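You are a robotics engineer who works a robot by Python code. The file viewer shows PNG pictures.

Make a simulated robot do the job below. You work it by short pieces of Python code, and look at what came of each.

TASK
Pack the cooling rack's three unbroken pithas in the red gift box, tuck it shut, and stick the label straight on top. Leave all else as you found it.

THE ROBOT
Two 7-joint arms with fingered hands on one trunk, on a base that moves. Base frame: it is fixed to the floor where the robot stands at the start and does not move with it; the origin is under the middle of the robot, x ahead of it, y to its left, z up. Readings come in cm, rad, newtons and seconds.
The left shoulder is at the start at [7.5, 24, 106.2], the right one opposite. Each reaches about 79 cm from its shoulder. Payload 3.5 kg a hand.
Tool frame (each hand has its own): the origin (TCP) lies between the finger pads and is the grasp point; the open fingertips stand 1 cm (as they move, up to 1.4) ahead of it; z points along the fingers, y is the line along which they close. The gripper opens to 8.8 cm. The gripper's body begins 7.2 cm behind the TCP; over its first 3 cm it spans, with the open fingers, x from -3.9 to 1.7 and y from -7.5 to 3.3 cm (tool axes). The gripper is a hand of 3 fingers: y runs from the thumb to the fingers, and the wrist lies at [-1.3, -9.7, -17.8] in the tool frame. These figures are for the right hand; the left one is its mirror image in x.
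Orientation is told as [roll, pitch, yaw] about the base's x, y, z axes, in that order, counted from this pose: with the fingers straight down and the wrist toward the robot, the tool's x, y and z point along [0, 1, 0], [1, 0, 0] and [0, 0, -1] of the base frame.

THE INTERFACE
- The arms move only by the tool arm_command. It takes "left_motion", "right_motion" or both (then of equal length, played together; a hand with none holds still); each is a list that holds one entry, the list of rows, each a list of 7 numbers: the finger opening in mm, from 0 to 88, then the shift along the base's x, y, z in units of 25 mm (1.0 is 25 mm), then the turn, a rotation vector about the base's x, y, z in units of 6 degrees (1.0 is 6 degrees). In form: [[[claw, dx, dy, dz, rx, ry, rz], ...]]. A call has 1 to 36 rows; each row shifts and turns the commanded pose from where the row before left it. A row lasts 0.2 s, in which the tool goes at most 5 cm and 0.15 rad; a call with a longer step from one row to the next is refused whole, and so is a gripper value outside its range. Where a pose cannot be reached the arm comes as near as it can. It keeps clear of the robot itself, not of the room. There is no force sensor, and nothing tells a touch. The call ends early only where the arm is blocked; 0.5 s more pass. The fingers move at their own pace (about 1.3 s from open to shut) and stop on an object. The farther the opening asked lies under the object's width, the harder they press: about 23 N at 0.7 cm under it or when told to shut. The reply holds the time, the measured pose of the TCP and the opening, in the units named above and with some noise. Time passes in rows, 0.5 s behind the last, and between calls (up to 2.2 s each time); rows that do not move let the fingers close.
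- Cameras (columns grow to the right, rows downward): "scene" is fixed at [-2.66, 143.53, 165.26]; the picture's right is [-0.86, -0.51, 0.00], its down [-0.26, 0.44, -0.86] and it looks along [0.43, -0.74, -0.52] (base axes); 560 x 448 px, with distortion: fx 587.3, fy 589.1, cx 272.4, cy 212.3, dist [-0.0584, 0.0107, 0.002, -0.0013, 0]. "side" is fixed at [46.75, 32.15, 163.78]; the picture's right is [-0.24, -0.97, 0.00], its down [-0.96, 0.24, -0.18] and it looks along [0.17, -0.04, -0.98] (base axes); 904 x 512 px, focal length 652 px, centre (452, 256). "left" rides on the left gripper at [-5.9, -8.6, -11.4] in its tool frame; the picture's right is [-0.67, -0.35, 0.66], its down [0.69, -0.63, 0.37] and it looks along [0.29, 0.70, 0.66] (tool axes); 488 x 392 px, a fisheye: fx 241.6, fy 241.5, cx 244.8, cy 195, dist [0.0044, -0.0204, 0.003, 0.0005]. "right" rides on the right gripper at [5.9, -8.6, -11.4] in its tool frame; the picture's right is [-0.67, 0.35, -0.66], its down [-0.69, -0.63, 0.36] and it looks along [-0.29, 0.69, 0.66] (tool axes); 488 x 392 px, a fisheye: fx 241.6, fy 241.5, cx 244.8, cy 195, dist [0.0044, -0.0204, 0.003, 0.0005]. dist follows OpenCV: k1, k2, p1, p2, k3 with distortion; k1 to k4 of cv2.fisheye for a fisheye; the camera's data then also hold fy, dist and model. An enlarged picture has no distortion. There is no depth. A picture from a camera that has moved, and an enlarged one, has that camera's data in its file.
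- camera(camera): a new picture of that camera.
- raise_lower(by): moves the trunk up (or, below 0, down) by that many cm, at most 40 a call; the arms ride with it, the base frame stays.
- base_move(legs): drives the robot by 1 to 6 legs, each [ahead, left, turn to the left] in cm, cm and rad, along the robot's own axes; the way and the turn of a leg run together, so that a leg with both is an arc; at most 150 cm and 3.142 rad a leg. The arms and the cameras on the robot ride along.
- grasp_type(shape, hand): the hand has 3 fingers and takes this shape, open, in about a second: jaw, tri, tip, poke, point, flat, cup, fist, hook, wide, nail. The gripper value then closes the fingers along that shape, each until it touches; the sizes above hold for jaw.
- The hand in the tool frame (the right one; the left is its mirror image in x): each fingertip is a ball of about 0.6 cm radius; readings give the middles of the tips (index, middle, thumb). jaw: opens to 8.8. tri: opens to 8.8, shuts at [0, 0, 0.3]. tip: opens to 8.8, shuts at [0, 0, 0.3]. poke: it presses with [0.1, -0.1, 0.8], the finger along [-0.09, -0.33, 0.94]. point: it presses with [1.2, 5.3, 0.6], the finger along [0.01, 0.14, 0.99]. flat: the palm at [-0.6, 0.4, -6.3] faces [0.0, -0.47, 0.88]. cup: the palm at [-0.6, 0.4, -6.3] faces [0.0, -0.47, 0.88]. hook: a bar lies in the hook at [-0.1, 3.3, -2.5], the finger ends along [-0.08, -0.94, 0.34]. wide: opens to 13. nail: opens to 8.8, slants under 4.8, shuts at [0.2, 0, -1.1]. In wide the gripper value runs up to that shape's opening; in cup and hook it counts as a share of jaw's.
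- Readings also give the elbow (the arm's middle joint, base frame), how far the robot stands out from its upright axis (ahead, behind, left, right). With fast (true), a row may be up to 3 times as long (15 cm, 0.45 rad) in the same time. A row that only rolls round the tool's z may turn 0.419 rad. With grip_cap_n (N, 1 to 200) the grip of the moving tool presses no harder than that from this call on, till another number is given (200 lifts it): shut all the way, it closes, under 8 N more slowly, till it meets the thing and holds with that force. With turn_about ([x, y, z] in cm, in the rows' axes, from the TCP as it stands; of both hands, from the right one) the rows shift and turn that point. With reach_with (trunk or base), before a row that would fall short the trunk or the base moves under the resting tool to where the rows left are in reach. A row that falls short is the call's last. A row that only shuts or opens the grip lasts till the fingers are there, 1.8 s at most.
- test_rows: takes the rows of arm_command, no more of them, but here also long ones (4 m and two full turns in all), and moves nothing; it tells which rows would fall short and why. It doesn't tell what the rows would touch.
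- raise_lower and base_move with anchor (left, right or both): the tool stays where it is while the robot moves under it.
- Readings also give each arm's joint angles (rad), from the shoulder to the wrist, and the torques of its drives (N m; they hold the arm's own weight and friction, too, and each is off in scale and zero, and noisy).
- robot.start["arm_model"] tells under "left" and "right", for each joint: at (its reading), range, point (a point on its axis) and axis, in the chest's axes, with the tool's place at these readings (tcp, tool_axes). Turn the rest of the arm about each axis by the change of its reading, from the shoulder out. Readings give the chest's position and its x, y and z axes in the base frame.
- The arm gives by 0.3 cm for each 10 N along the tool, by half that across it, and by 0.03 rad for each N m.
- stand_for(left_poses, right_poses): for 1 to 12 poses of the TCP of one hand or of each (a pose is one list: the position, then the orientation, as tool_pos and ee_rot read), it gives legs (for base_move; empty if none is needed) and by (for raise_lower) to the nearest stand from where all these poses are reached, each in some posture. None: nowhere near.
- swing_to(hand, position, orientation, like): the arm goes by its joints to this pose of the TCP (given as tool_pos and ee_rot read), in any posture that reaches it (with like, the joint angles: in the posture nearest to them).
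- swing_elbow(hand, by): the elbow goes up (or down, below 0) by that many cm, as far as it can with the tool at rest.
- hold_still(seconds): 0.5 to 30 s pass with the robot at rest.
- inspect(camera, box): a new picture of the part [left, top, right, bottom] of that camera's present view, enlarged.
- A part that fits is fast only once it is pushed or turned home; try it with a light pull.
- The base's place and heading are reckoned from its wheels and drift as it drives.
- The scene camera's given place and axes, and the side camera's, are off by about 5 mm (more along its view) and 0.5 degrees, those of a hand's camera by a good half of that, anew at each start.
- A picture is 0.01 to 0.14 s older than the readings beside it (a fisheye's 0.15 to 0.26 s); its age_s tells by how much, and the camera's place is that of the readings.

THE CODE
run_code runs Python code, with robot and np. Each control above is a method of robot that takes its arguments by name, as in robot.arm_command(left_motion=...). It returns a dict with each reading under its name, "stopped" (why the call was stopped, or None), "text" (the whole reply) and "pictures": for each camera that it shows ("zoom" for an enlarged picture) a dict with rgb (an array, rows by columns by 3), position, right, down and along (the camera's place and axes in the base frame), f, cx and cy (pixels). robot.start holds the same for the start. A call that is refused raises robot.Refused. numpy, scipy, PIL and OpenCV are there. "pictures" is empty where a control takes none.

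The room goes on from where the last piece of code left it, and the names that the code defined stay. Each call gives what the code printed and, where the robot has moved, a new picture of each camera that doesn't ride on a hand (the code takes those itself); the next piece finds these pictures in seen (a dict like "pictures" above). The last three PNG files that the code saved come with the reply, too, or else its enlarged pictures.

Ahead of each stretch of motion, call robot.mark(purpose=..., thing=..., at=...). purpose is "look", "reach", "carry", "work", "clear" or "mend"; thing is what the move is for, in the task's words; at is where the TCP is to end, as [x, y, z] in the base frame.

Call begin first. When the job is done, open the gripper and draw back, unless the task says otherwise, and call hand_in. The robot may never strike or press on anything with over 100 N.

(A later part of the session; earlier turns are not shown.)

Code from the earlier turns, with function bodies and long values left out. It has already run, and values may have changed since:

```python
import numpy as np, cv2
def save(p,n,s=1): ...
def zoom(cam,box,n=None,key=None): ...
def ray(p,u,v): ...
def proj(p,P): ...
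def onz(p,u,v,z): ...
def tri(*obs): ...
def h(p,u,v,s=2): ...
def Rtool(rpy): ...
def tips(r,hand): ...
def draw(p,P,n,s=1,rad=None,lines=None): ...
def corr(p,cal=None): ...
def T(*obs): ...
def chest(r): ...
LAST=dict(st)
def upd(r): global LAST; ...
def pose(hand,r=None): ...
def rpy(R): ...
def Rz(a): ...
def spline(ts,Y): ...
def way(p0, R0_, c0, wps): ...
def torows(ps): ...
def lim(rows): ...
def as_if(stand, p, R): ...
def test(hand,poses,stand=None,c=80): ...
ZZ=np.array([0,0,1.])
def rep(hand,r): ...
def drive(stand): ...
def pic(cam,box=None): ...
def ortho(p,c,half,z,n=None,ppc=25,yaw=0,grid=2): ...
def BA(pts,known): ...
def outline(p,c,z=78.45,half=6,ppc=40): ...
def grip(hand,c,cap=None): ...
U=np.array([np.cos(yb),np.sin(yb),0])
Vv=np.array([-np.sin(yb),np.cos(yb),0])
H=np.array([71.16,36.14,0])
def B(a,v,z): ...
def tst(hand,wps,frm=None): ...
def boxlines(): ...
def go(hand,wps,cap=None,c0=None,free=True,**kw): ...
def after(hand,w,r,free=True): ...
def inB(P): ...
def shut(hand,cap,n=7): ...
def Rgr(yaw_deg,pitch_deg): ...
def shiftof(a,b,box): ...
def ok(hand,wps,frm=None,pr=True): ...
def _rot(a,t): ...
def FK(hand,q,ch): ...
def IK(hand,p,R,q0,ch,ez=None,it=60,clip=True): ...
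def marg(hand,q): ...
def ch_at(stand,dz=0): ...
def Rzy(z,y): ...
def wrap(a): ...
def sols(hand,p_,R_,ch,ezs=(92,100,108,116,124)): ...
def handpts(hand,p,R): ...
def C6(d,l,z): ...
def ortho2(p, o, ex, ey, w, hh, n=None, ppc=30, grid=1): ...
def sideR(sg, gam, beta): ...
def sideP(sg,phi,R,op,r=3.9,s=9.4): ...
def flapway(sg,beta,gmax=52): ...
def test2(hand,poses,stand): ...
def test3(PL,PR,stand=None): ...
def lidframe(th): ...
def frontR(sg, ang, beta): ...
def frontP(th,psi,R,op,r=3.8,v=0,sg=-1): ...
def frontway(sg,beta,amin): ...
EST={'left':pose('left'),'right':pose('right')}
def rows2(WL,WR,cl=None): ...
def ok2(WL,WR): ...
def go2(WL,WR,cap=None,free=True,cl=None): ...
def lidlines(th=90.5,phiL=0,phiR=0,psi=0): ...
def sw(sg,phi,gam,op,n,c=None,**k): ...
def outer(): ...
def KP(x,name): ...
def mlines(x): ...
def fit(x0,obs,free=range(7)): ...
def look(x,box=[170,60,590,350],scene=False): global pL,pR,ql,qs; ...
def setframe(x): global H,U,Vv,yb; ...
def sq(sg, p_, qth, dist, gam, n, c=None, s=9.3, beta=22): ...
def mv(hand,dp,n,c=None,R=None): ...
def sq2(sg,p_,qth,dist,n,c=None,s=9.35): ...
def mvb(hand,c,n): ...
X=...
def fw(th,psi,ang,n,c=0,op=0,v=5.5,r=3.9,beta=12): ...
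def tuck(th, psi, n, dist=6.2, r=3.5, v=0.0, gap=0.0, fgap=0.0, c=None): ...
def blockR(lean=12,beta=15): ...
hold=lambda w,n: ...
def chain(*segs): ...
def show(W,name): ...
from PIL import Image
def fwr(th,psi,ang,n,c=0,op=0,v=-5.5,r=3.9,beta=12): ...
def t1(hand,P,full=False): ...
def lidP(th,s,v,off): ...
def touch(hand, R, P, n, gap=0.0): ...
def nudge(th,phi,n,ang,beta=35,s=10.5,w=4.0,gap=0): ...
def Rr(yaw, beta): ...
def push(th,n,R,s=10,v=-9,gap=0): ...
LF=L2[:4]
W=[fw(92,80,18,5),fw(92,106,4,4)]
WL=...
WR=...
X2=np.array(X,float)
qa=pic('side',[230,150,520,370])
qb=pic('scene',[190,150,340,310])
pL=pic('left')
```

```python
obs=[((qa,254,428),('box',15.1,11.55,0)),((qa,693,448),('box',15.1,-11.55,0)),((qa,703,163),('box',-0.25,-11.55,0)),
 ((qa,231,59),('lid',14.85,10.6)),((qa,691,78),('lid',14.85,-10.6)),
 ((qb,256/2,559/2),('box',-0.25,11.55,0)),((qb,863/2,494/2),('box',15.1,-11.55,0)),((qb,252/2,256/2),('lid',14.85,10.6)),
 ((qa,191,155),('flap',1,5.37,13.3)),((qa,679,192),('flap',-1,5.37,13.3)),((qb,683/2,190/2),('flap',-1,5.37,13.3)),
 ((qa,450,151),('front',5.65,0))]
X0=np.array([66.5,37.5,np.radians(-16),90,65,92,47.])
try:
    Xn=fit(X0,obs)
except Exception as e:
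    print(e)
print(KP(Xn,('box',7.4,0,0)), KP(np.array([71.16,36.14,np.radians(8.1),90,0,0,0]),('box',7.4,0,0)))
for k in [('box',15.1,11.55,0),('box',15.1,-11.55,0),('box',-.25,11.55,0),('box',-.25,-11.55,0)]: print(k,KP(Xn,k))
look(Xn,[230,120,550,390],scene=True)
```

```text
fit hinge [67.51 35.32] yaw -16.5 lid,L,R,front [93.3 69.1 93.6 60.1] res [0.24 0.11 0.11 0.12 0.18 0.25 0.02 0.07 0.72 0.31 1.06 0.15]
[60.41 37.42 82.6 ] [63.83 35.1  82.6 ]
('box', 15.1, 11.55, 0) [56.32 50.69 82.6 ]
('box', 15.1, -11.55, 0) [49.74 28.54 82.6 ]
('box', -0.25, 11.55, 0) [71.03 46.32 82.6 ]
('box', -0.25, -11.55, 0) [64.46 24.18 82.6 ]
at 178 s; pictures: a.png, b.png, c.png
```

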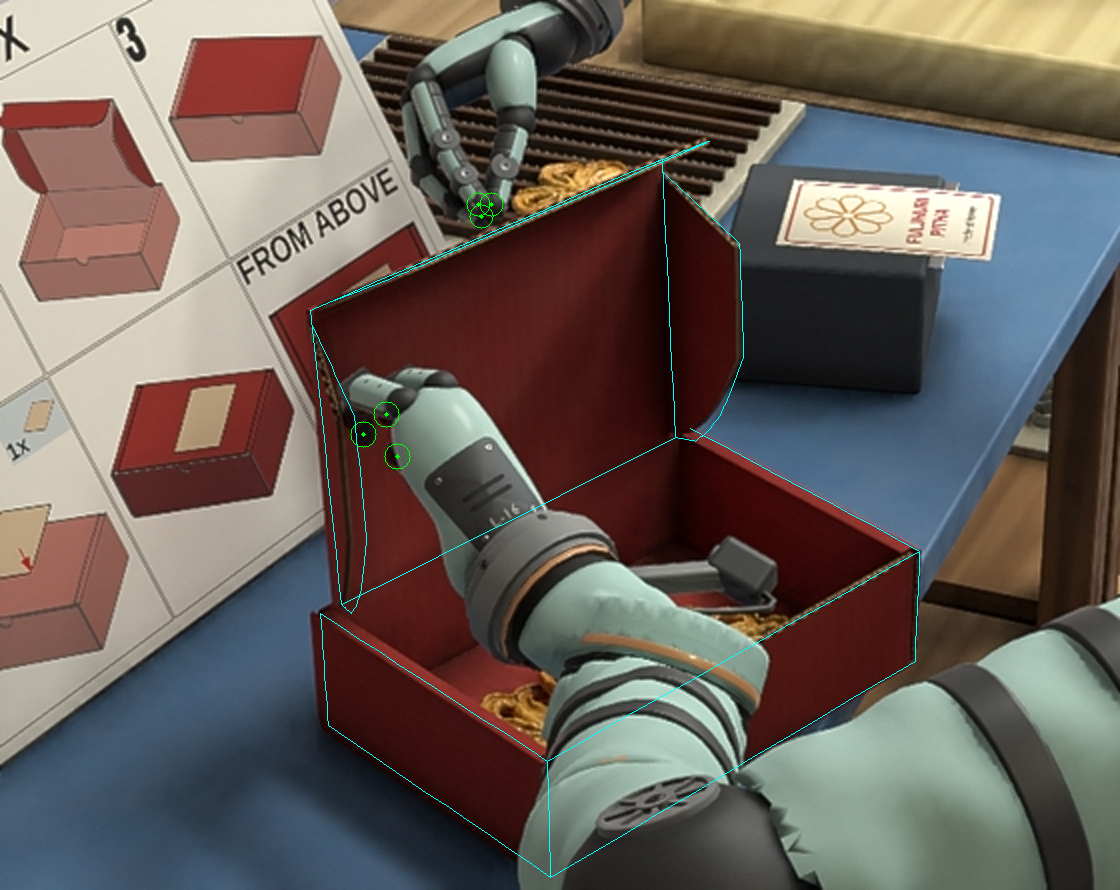

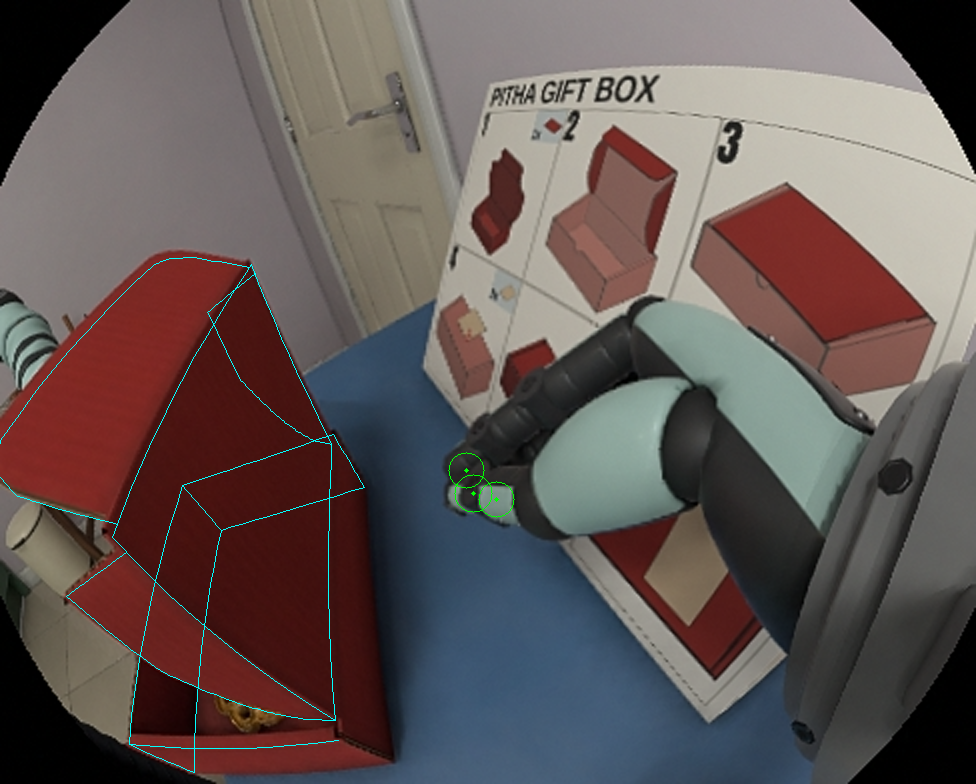

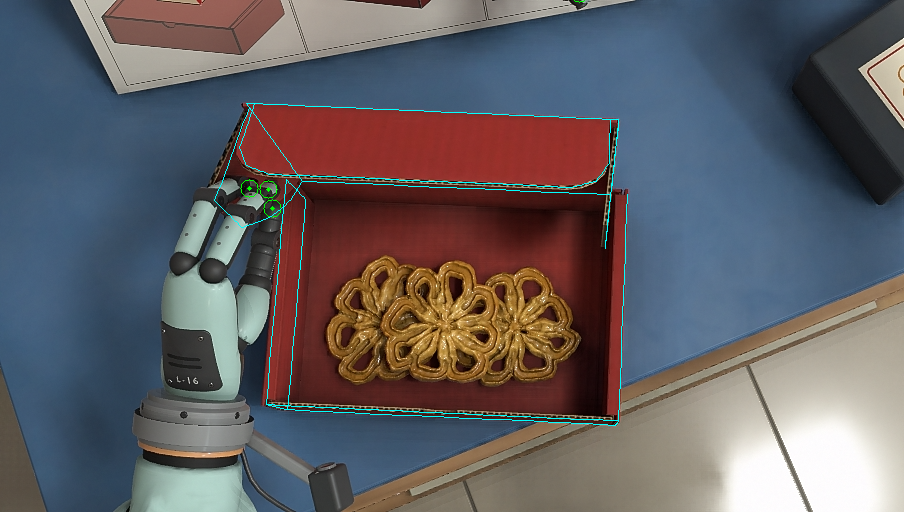

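```python
obs=[((qa,254,428),('box',15.1,11.55,0)),((qa,693,448),('box',15.1,-11.55,0)),((qa,703,163),('box',-0.25,-11.55,0)),
 ((qa,231,59),('lid',14.85,10.6)),((qa,691,78),('lid',14.85,-10.6)),
 ((qb,256/2,559/2),('box',-0.25,11.55,0)),((qb,863/2,494/2),('box',15.1,-11.55,0)),((qb,252/2,256/2),('lid',14.85,10.6)),
 ((qa,191,155),('flap',1,5.37,12.5)),((qa,679,192),('flap',-1,5.37,12.5)),((qb,683/2,190/2),('flap',-1,5.37,12.5)),((qb,282/2,358/2),('flap',1,5.37,12.5)),
 ((qa,450,151),('front',5.65,0))]
Xn=fit(Xn,obs)
Xold=np.array(X,float); X=Xn.copy(); setframe(X)
print(U,Vv,H)
print('L tips',[inB(t) for t in tips(LAST,'left')],'R tips',[inB(t) for t in tips(LAST,'right')])
for h_ in('left','right'):
    p,R=pose(h_); print(h_,inB(p),'z',np.array([-U,Vv,ZZ])@R[:,2],'y',np.array([-U,Vv,ZZ])@R[:,1])
p,R=pose('left')
LN=[(p-Vv*1.8-U*0.8,R,0,3),(B(9,10.5,92.5),R,0,3),(B(9,14,92.5),frontR(1,30,25),0,3),nudge(93,80,3,32,beta=28,gap=0.8),nudge(91,93,2,32,beta=28),nudge(75,93,3,38,beta=28),nudge(55,93,4,45,beta=28)]
for v in (0,-2.5):
  LT=[(B(10.5,15,94),frontR(1,60,28),30,3),(B(11,9,98),frontR(1,85,12),50,4),tuck(40,60,4,v=v,gap=1.5,fgap=1.5),tuck(40,62,2,v=v),tuck(35,80,3,v=v),tuck(30,100,3,v=v),tuck(25,108,2,v=v),tuck(17,104,2,v=v)]
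  print(v,t1('left',LN+LT,True))
for (y1,b1),(y2,b2),(y3,b3) in [((50,32),(60,50),(90,80)),((50,32),(70,55),(100,80)),((45,40),(60,60),(90,85))]:
    W=[push(93,4,Rr(y1,b1),gap=0.7),push(75,3,Rr(y1,b1)),push(55,4,Rr((y1+y2)/2,(b1+b2)/2)),push(40,4,Rr(y2,b2)),(B(-1.5,-4,89),Rr(y3,b3),0,4),(touch('right',Rr(y3,b3),B(-0.25,-1,81),U),Rr(y3,b3),0,3)]
    print((y1,b1),(y2,b2),(y3,b3),t1('right',W))
```

```text
fit hinge [67.52 35.3 ] yaw -16.5 lid,L,R,front [93.4 62.8 93.6 60.3] res [0.25 0.11 0.1  0.14 0.19 0.25 0.02 0.08 0.68 0.5  0.35 0.05 0.13]
[ 0.96 -0.28  0.  ] [0.28 0.96 0.  ] [67.52 35.3   0.  ]
L tips [array([ 3.14,  9.75, 93.63]), array([ 3.07, 11.01, 93.15]), array([ 3.9 ,  9.86, 91.94])] R tips [array([-10.2 ,  -7.  ,  92.84]), array([-10.78,  -7.63,  91.73]), array([-10.18,  -7.79,  92.53])]
left [ 3.76 10.09 92.85] z [-0.88 -0.23 -0.41] y [-0.45  0.2   0.87]
right [-10.46  -7.65  92.61] z [ 0.71  0.48 -0.53] y [-0.56  0.83 -0.01]
0 every row is in reach
-2.5 every row is in reach
(50, 32) (60, 50) (90, 80) every row is in reach
(50, 32) (70, 55) (100, 80) every row is in reach
(45, 40) (60, 60) (90, 85) every row is in reach
at 178 s; pictures: scene, side
```

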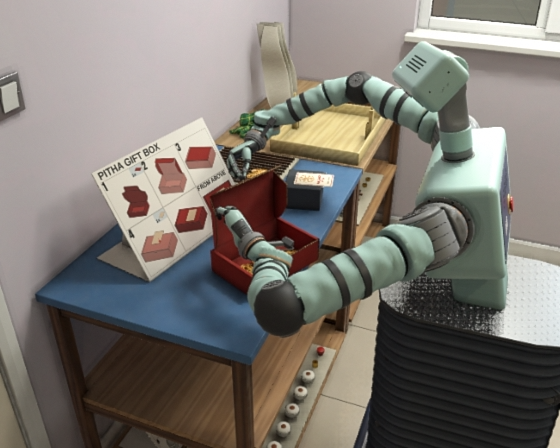

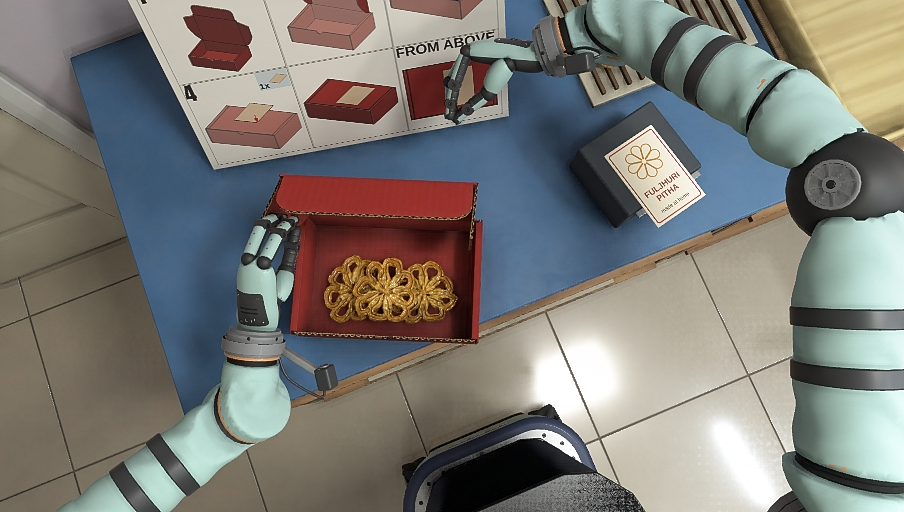

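```python
p,R=EST['left']
WL=[(p-Vv*1.7-U*0.9,R,0,3),(B(8.3,9.3,92.6),R,0,3),(B(9,13,92.6),frontR(1,30,22),0,2),(B(6.5,15.6,92.7),frontR(1,30,28),0,3)]
Rp=Rr(55,34)
WR=[(B(-7,-8,92.6),Rr(55,33),0,5),push(93.4,6,Rp,s=10,v=-7,gap=1.2)]
assert ok2(WL,WR)
robot.mark(purpose='mend',thing='left side flap and back of the lid',at=[float(x) for x in WL[-1][0]])
go2(WL,WR,cap=6)
look(X,[230,120,550,390],scene=True)
```

```text
(11, np.float64(1.89), np.float64(0.135)) (11, np.float64(0.92), np.float64(0.007)) every row is in reach
left stopped None pos [65.81 52.16 92.74] err [0.08 0.05 0.04] roterr [-0.07  0.21  0.17] w 0.0 q [ 0.53  0.89 -0.26  1.86 -0.87  0.31  1.96]
right stopped None pos [68.76 27.93 92.56] err [-0.07 -0.13 -0.08] roterr [ 0.02  0.31 -0.07] w 0.0 q [ 2.06  1.02 -2.19  1.5  -2.43 -0.77 -0.59]
at 182 s; pictures: scene, side, a.png, b.png, c.png
```

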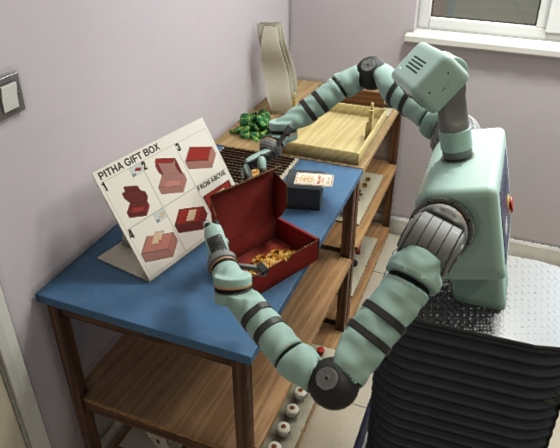

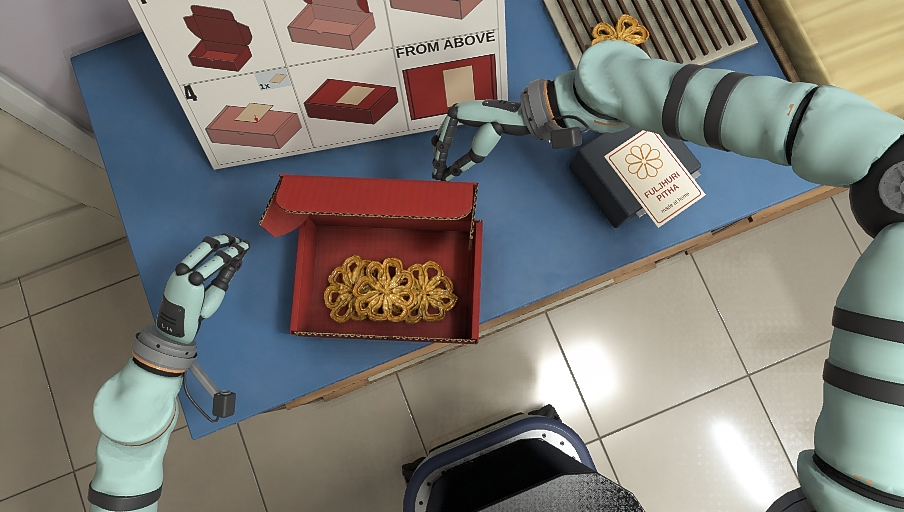

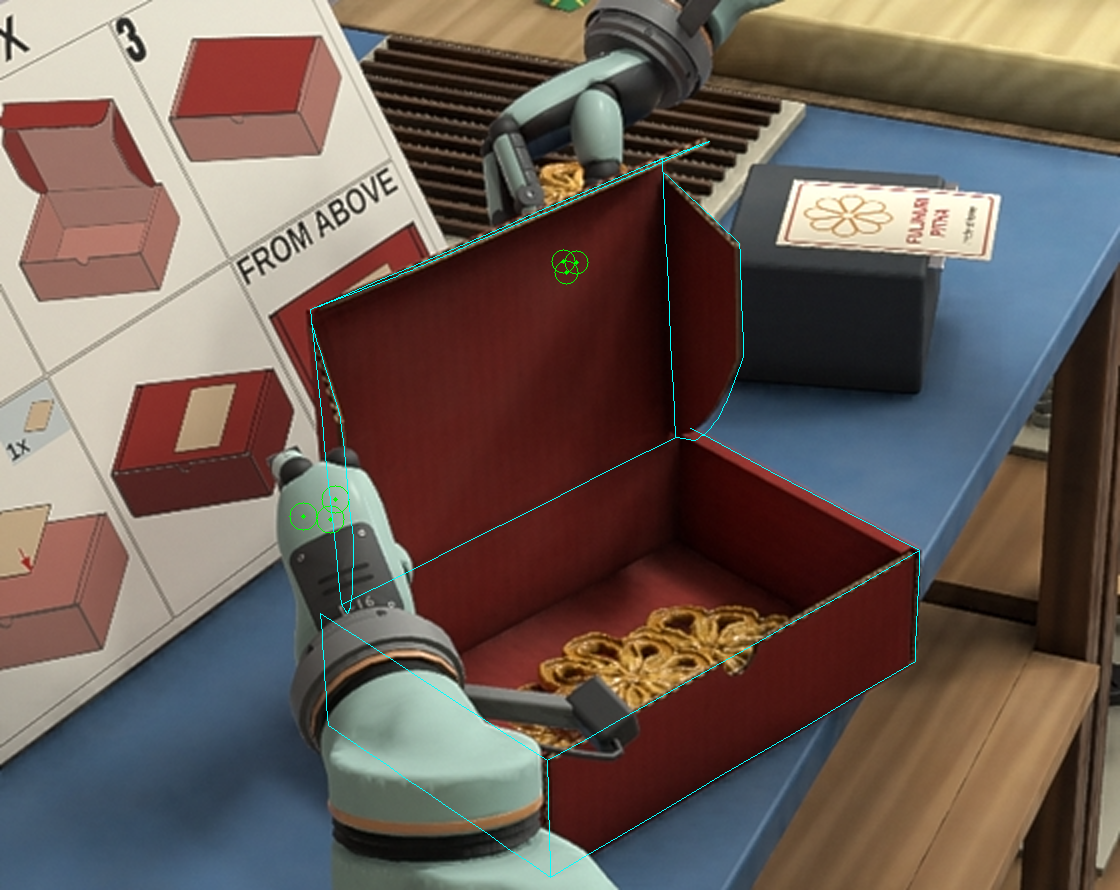

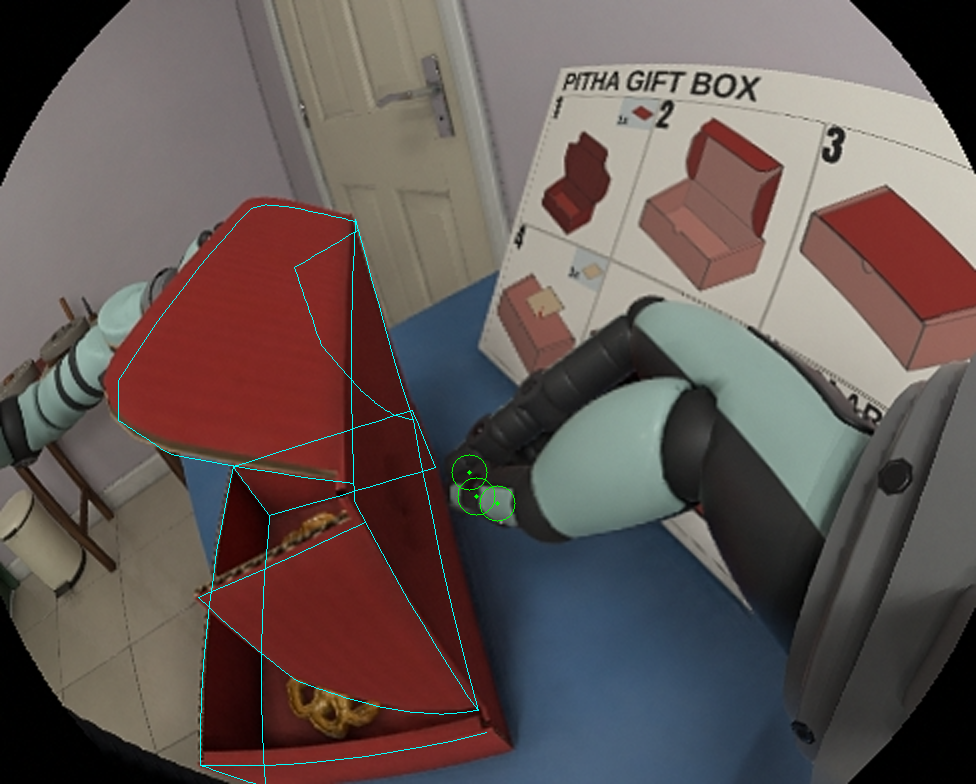

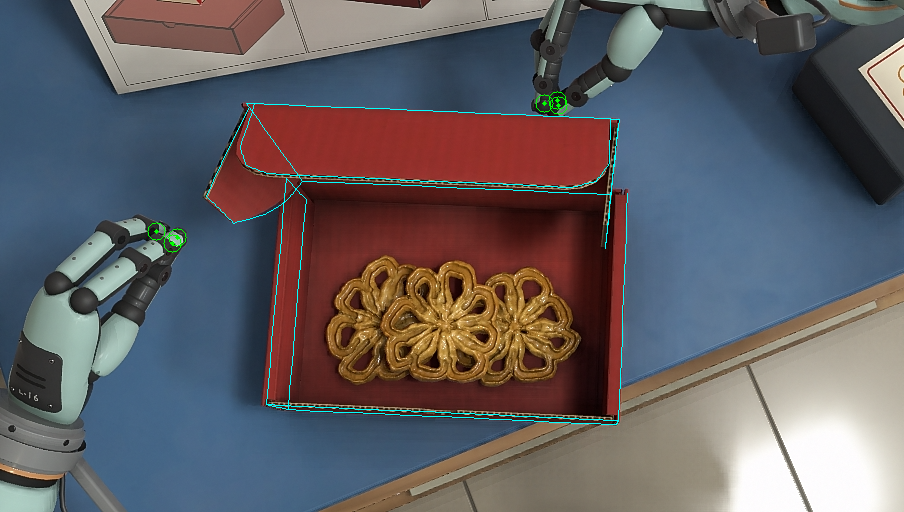

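```python
def rotV(dth):  # rotation that lowers the lid by dth
    d0,n0=lidframe(90); d1,n1=lidframe(90-dth)
    return np.c_[d1,n1,Vv]@np.c_[d0,n0,Vv].T
def tipsR(op): return np.array([[0.48,op/20+0.47,0.31],[-0.91,op/20+0.56,0.35],[0.06,-op/20-0.7,0.27]])
def corner(th,n,gapn=0,gapv=0,s=10,op=30,follow=1.0,R0_=None):
    R=rotV((93.4-th)*follow)@(Rr(55,34) if R0_ is None else R0_)
    d,nn=lidframe(th); T_=tipsR(op)@R.T
    off=0.73+gapn-min(T_[0]@nn,T_[1]@nn); v=-11.1-gapv-T_[2]@Vv
    P=lidP(th,s,v,off)
    corner.w=-(off+T_[2]@nn)
    return (P,R,op,n)
for op in (24,30,36):
    w=corner(93.4,1,op=op); print(op,inB(w[0]),corner.w)
for v in (-1.5,):
  LN=[nudge(93.4,63,4,30,beta=34,gap=0.6),nudge(93.4,80,2,31,beta=32),nudge(93.4,95,2,32,beta=30),nudge(75,95,3,38,beta=28),nudge(55,95,4,45,beta=28)]
  LT=[(B(10.5,15,94),frontR(1,60,28),30,3),(B(11,9,98),frontR(1,85,12),50,4),tuck(42,60,4,v=v,gap=1.5,fgap=1.5),tuck(42,62,2,v=v),tuck(35,80,3,v=v),tuck(30,100,3,v=v),tuck(25,108,2,v=v),tuck(17,104,2,v=v)]
  print(v,t1('left',LN+LT,True))
Rb=Rr(90,80)
W=[corner(93.4,3,0.5,0.5),corner(93.4,2),corner(75,3),corner(55,4),corner(42,3),corner(42,2,1.5,1),(B(-1.5,-4,89),Rb,0,4),(touch('right',Rb,B(-0.25,-1.5,81),U),Rb,0,3)]
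show(W,'R');print(t1('right',W,True))
```

```text
24 [-1.01 -9.69 92.57] 1.0755751998282679
30 [-0.84 -9.45 92.58] 1.419115305702785
36 [-0.67 -9.2  92.59] 1.762655411577302
-1.5 every row is in reach
R
   [-1.34 -9.95 92.55] z [-0.52  0.65 -0.56] y [ 0.78  0.62 -0.  ] (30, 3)
   [-0.84 -9.45 92.58] z [-0.52  0.65 -0.56] y [ 0.78  0.62 -0.  ] (30, 2)
   [ 2.34 -9.45 92.27] z [-0.31  0.59 -0.74] y [0.75 0.63 0.18] (30, 3)
   [ 5.5  -9.45 90.82] z [-0.04  0.51 -0.86] y [0.66 0.66 0.36] (30, 4)
   [ 7.2  -9.45 89.32] z [ 0.15  0.45 -0.88] y [0.58 0.68 0.45] (30, 3)
   [  6.2  -10.45  90.44] z [ 0.15  0.45 -0.88] y [0.58 0.68 0.45] (30, 2)
   [-1.5 -4.  89. ] z [-0.17  0.05 -0.98] y [0.28 0.96 0.  ] (0, 4)
   [-1.39 -2.1  81.21] z [-0.17  0.05 -0.98] y [0.28 0.96 0.  ] (0, 3)
right hand would fall short: row 7, 8 (row 7: joint 7 at its end (1 is at the shoulder); short by 4.8 cm and 0.297 rad; another posture of the arm reaches the last pose; with reach_with the robot looks for a place from which the rows are in reach)
at 184 s; pictures: scene, side
```

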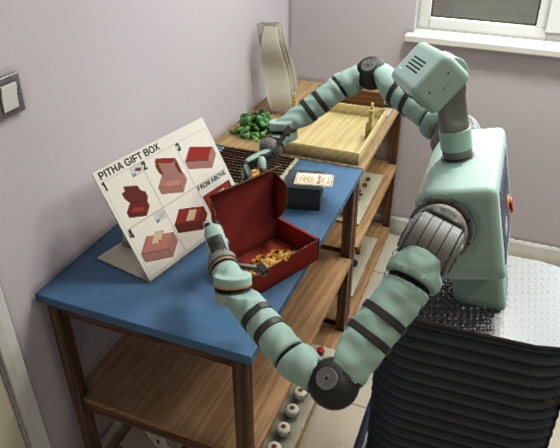

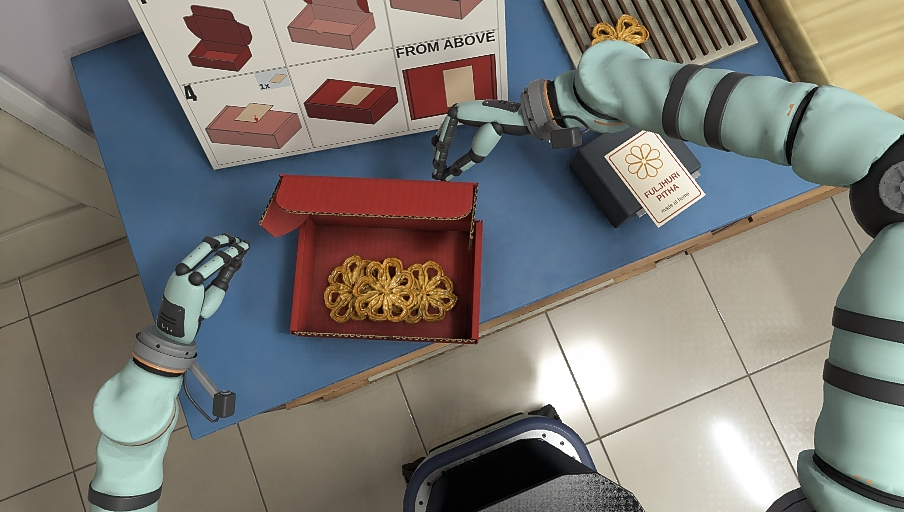

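```python
for fol in (1.0,0.7,0.5):
  for yb_,bb in ((90,80),(70,75),(60,70),(60,55),(45,60),(90,60),(110,75)):
    Rb=Rr(yb_,bb)
    c=lambda th,n,a=0,b=0: corner(th,n,a,b,follow=fol)
    W=[c(93.4,3,0.5,0.5),c(93.4,2),c(75,3),c(55,4),c(42,3),c(42,2,1.5,1),(B(-1.5,-4,89),Rb,0,4),(touch('right',Rb,B(-0.25,-1.5,81),U),Rb,0,3)]
    print(fol,yb_,bb,t1('right',W)[:130])
```

```text
1.0 90 80 right hand would fall short: row 7, 8 (row 7: joint 7 at its end (1 is at the shoulder); short by 4.8 cm and 0.297 rad; another po
1.0 70 75 right hand would fall short: row 7, 8 (row 7: joint 7 at its end (1 is at the shoulder); short by 0.9 cm and 0.052 rad; another po
1.0 60 70 every row is in reach
1.0 60 55 right hand would fall short: row 7, 8 (row 7: joint 7 at its end (1 is at the shoulder); short by 0.5 cm and 0.035 rad; another po
1.0 45 60 every row is in reach
1.0 90 60 right hand would fall short: row 7, 8 (row 7: joint 7 at its end (1 is at the shoulder); short by 6.2 cm and 0.471 rad; another po
1.0 110 75 right hand would fall short: row 7, 8 (row 7: the arm can't take that pose from this posture; short by 7.1 cm and 0.646 rad; anoth
0.7 90 80 every row is in reach
0.7 70 75 every row is in reach
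0.7 60 70 every row is in reach
0.7 60 55 every row is in reach
0.7 45 60 every row is in reach
0.7 90 60 every row is in reach
0.7 110 75 every row is in reach
0.5 90 80 every row is in reach
0.5 70 75 every row is in reach
0.5 60 70 every row is in reach
0.5 60 55 every row is in reach
0.5 45 60 every row is in reach
0.5 90 60 every row is in reach
0.5 110 75 every row is in reach
at 188 s; pictures: scene, side
```

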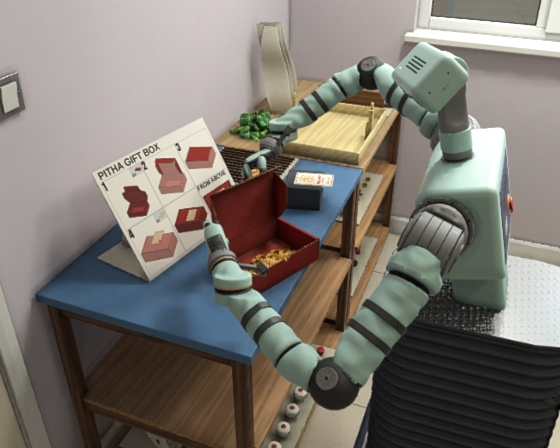

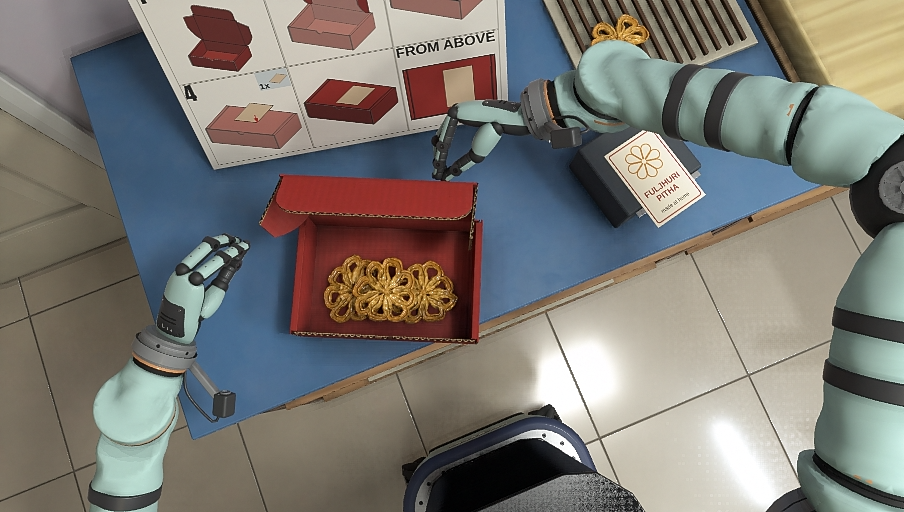

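```python
FOL=0.6
cn=lambda th,n,a=0,b=0: corner(th,n,a,b,follow=FOL)
R_=cn(93.4,1)[1]
WR=[(B(-3.5,-10.2,92.6),R_,30,4),cn(93.4,3,0.5,0.6),cn(93.4,2,0.15,0.05)]
WL=[(B(4.5,15.3,92.9),frontR(1,30,32),0,5),nudge(93.4,63,4,30,beta=34,gap=0.5)]
assert ok2(WL,WR)
robot.mark(purpose='reach',thing='right corner of the lid and left side flap',at=[float(x) for x in WR[-1][0]])
go2(WL,WR,cap=10)
print('L tips',[inB(t) for t in tips(LAST,'left')],'R tips',[inB(t) for t in tips(LAST,'right')])
look(X,[230,120,550,390],scene=False)
```

```text
(9, np.float64(0.82), np.float64(0.018)) (9, np.float64(1.23), np.float64(0.001)) every row is in reach
left stopped None pos [69.1  49.31 92.85] err [-0.03 -0.04  0.13] roterr [ 0.31 -0.02 -0.02] w 0.0 q [ 0.67  0.79 -0.32  1.69 -0.87  0.44  1.89]
right stopped None pos [65.65 25.87 92.64] err [-0.11 -0.05  0.07] roterr [ 0.14 -0.03 -0.24] w 2.86 q [ 2.09  1.14 -2.2   1.67 -2.46 -0.69 -0.68]
L tips [array([ 2.23, 13.19, 93.15]), array([ 1.78, 14.42, 92.57]), array([ 2.29, 13.93, 92.56])] R tips [array([-1.59, -7.55, 92.79]), array([-2.35, -8.03, 91.71]), array([  0.58, -11.19,  92.47])]
at 193 s; pictures: scene, side, a.png, b.png, c.png
```

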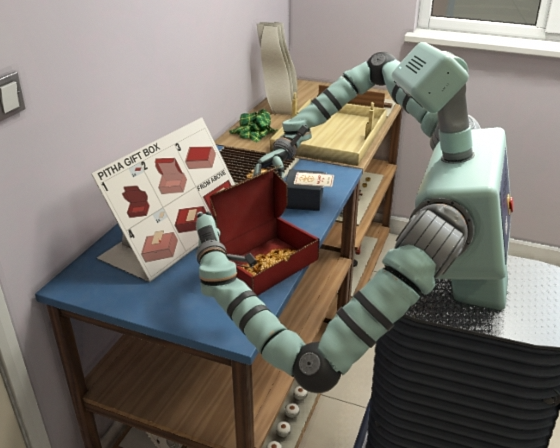

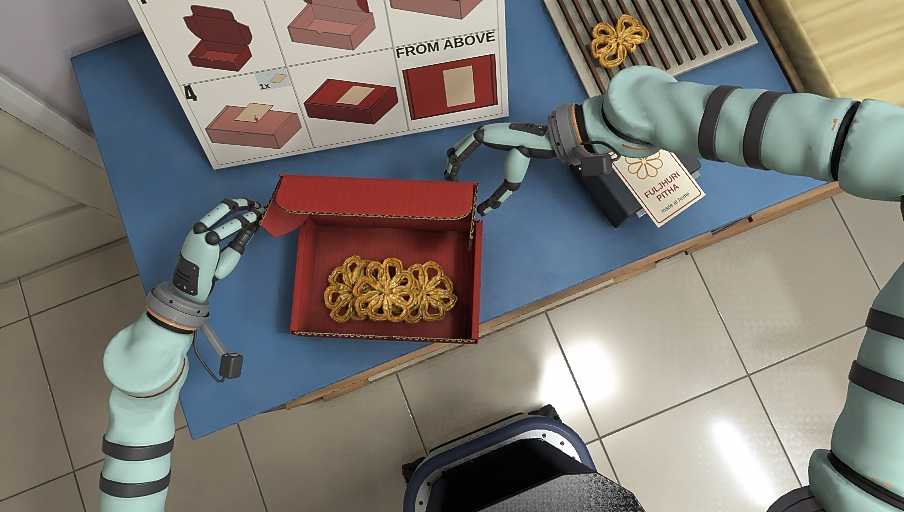

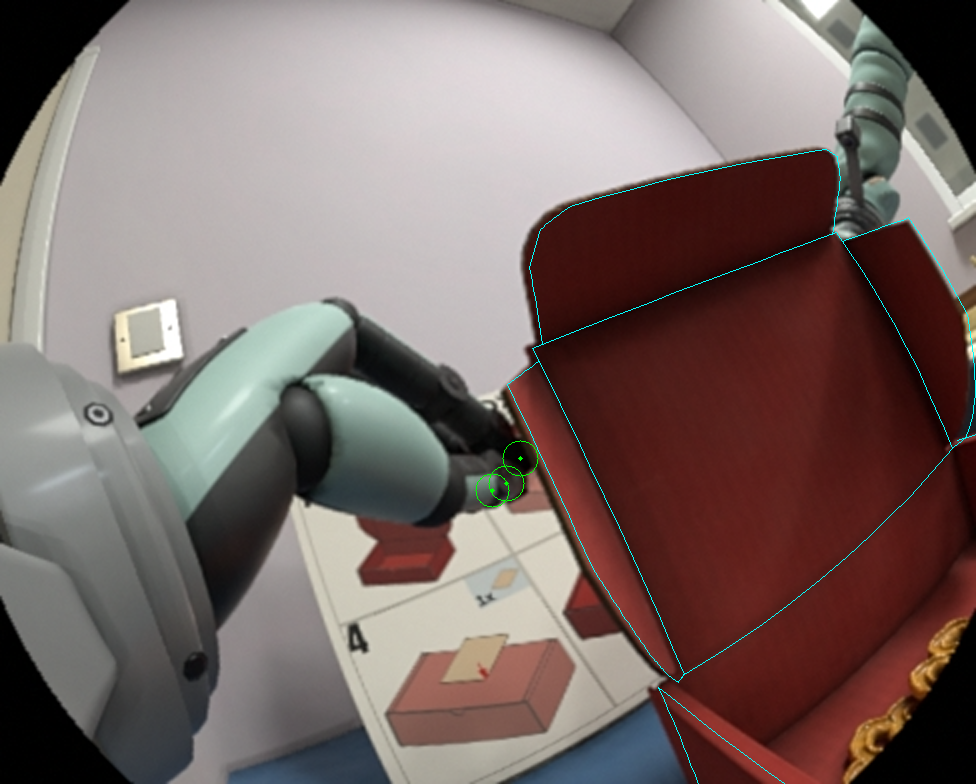

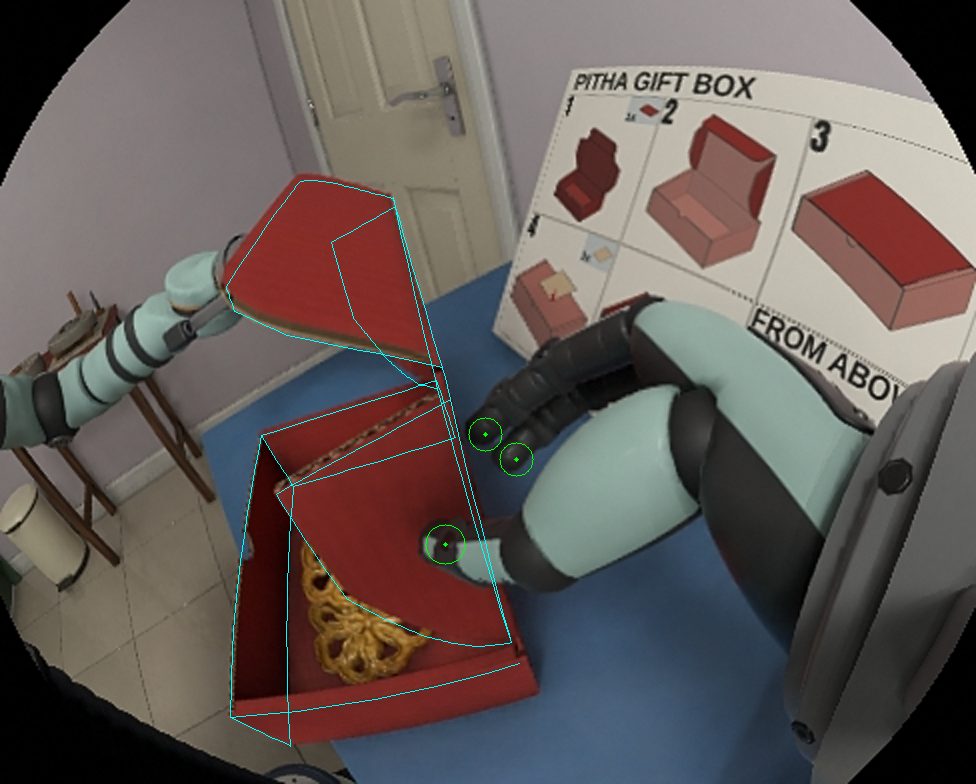

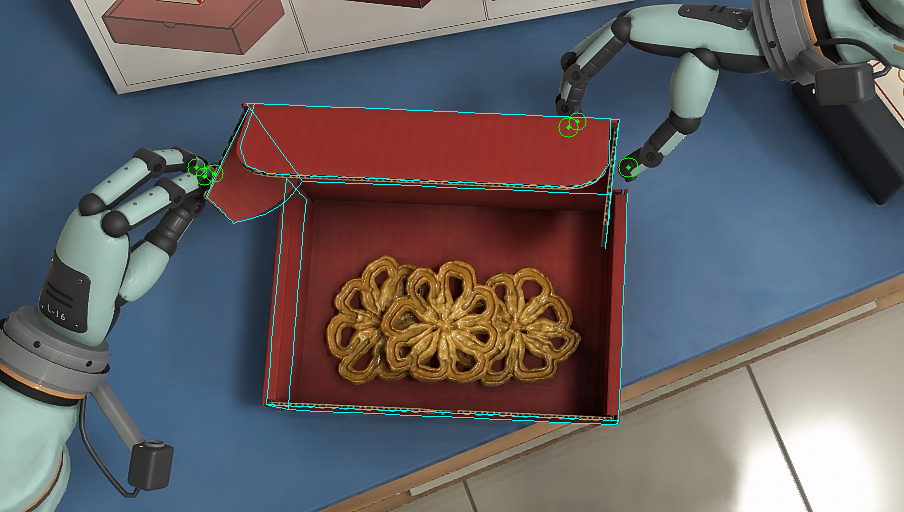

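```python
WL=[nudge(93.4,66,2,30,beta=34),nudge(93.4,81,2,31,beta=32),nudge(93.4,97,3,32,beta=30)]
assert ok('left',WL)
robot.mark(purpose='work',thing='fold the left side flap in',at=[float(x) for x in WL[-1][0]])
go('left',WL)
print('L tips',[inB(t) for t in tips(LAST,'left')],'R tips',[inB(t) for t in tips(LAST,'right')])
X2=X.copy();X2[4]=97
look(X2,[230,120,550,390],scene=False)
```

```text
(7, np.float64(0.54), np.float64(0.023)) every row is in reach
left stopped None pos [67.28 46.94 92.73] err [-0.03 -0.16 -0.09] roterr [-0.32  0.23 -0.39] w 0.0 q [ 0.68  0.9  -0.45  1.85 -0.86  0.17  2.07]
L tips [array([ 3.25, 10.4 , 93.  ]), array([ 2.89, 11.67, 92.44]), array([ 3.51, 11.1 , 92.43])] R tips [array([-1.53, -7.45, 92.66]), array([-2.29, -7.93, 91.58]), array([  0.64, -11.09,  92.34])]
at 197 s; pictures: scene, side, a.png, b.png, c.png
```

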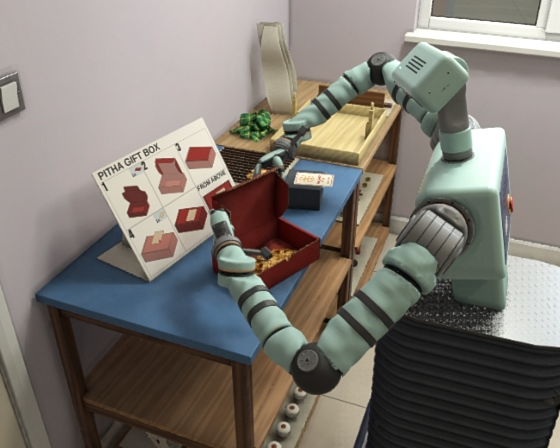

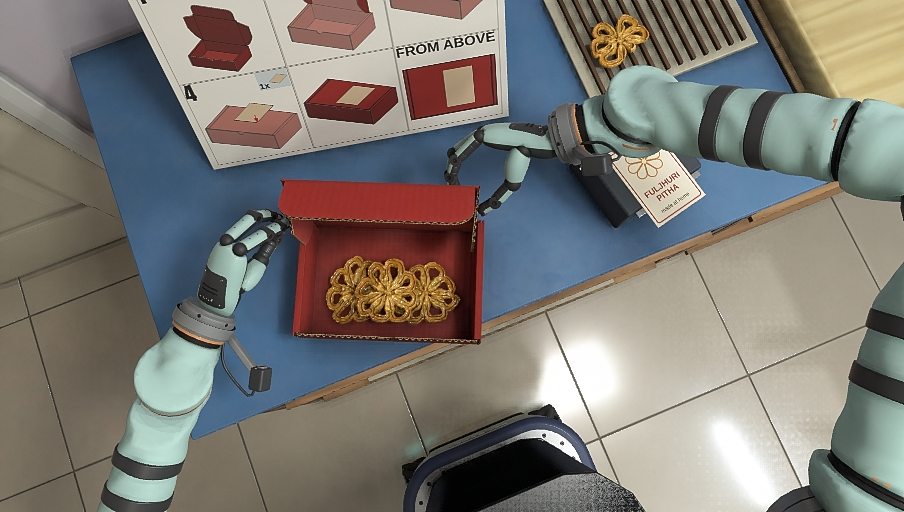

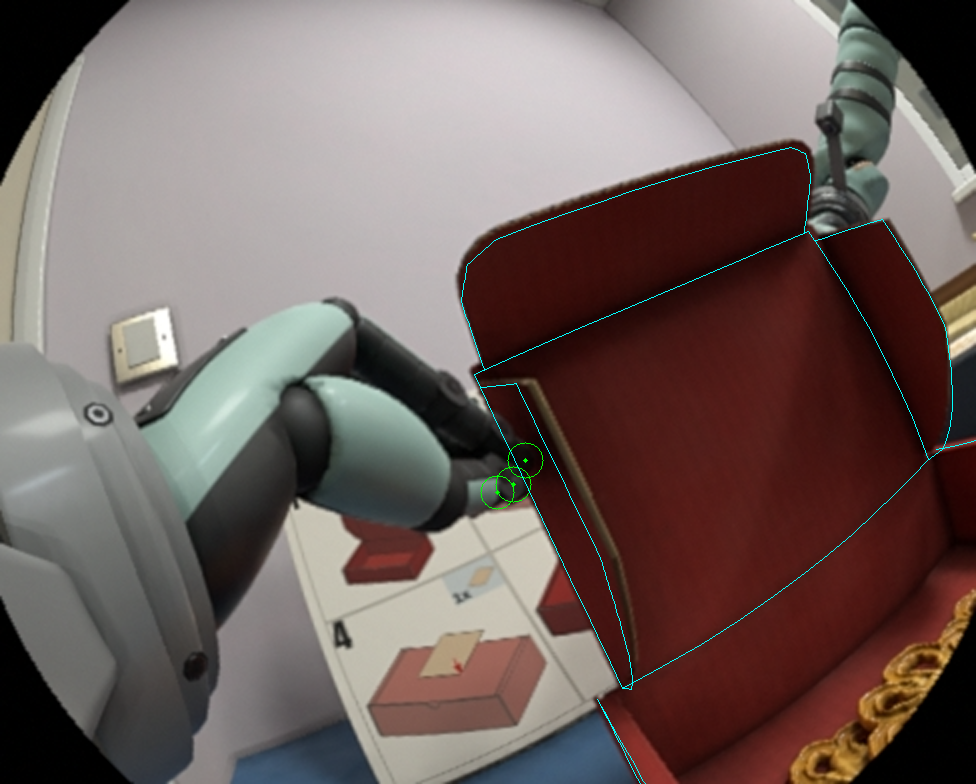

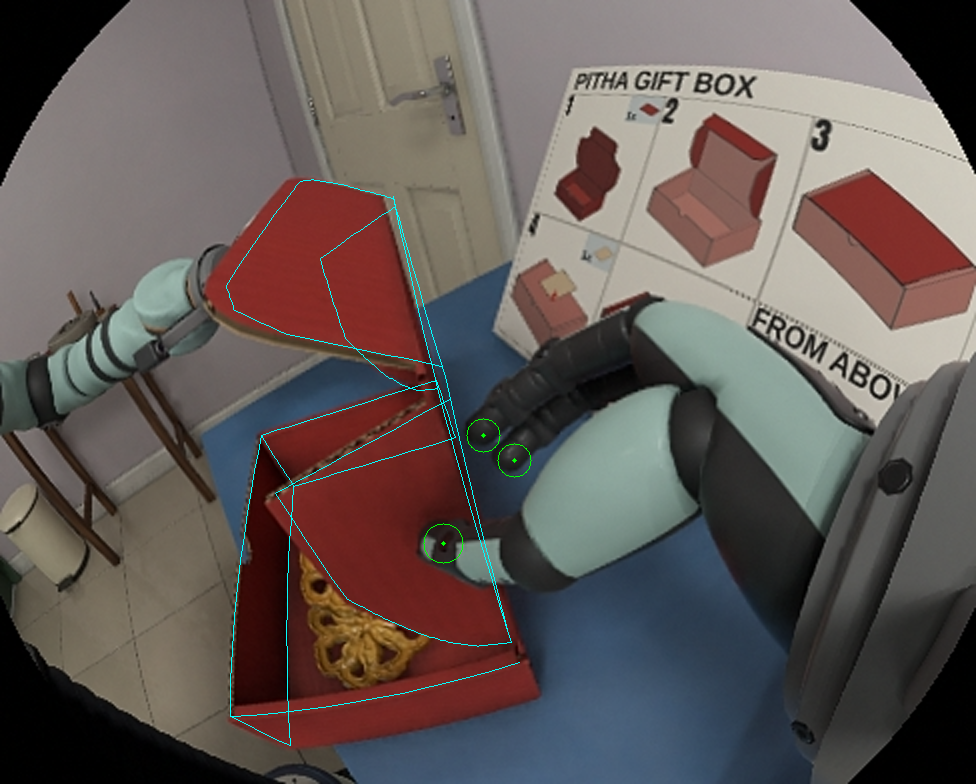

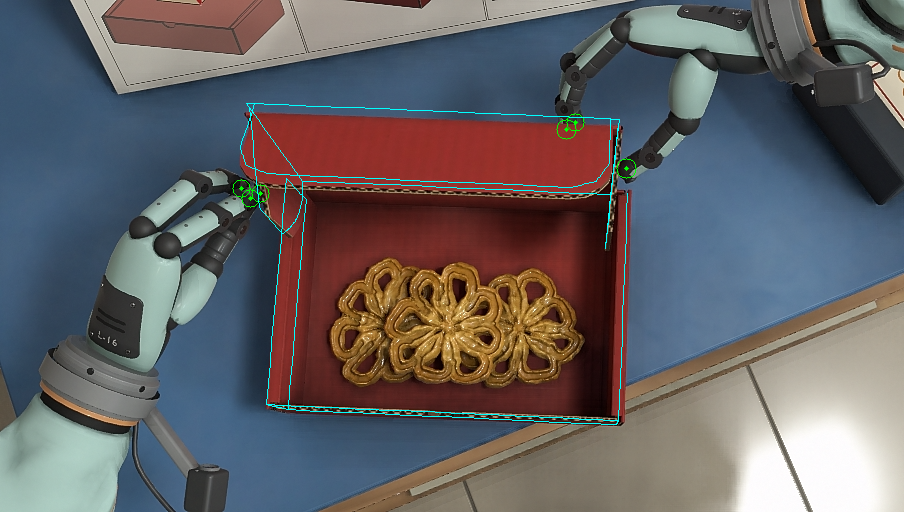

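```python
nd=lambda th,n,ang,beta: nudge(th,97,n,ang,beta=beta,s=10.45,w=3.8)
WL=[nd(86,2,34,29),nd(74,3,39,28),nd(58,4,46,28)]
WR=[cn(86,2,0.1,0.05),cn(74,3,0,0.05),cn(58,4,0,0.05)]
assert ok2(WL,WR)
robot.mark(purpose='work',thing='lower the lid with the side flaps inside',at=[float(x) for x in WR[-1][0]])
go2(WL,WR)
print('L tips',[inB(t) for t in tips(LAST,'left')],'R tips',[inB(t) for t in tips(LAST,'right')])
X2=X.copy();X2[4]=97;X2[3]=58
look(X2,[230,120,550,390],scene=False)
```

```text
(9, np.float64(1.02), np.float64(0.04)) (9, np.float64(0.92), np.float64(0.055)) every row is in reach
left stopped None pos [62.05 48.75 89.07] err [0.01 0.06 0.05] roterr [-0.25  0.07  0.25] w 0.0 q [ 0.74  1.27 -0.75  2.07 -0.64 -0.11  2.27]
right stopped None pos [59.88 27.72 91.  ] err [-0.05  0.07 -0.08] roterr [-0.04  0.21  0.14] w 2.46 q [ 2.    1.29 -1.99  2.08 -2.62 -0.09 -1.21]
L tips [array([ 8.96, 10.74, 89.12]), array([ 8.38, 12.08, 88.65]), array([ 9.12, 11.35, 88.59])] R tips [array([ 4.71, -7.61, 91.47]), array([ 3.77, -8.21, 90.57]), array([  6.14, -10.68,  90.44])]
at 202 s; pictures: scene, side, a.png, b.png, c.png
```

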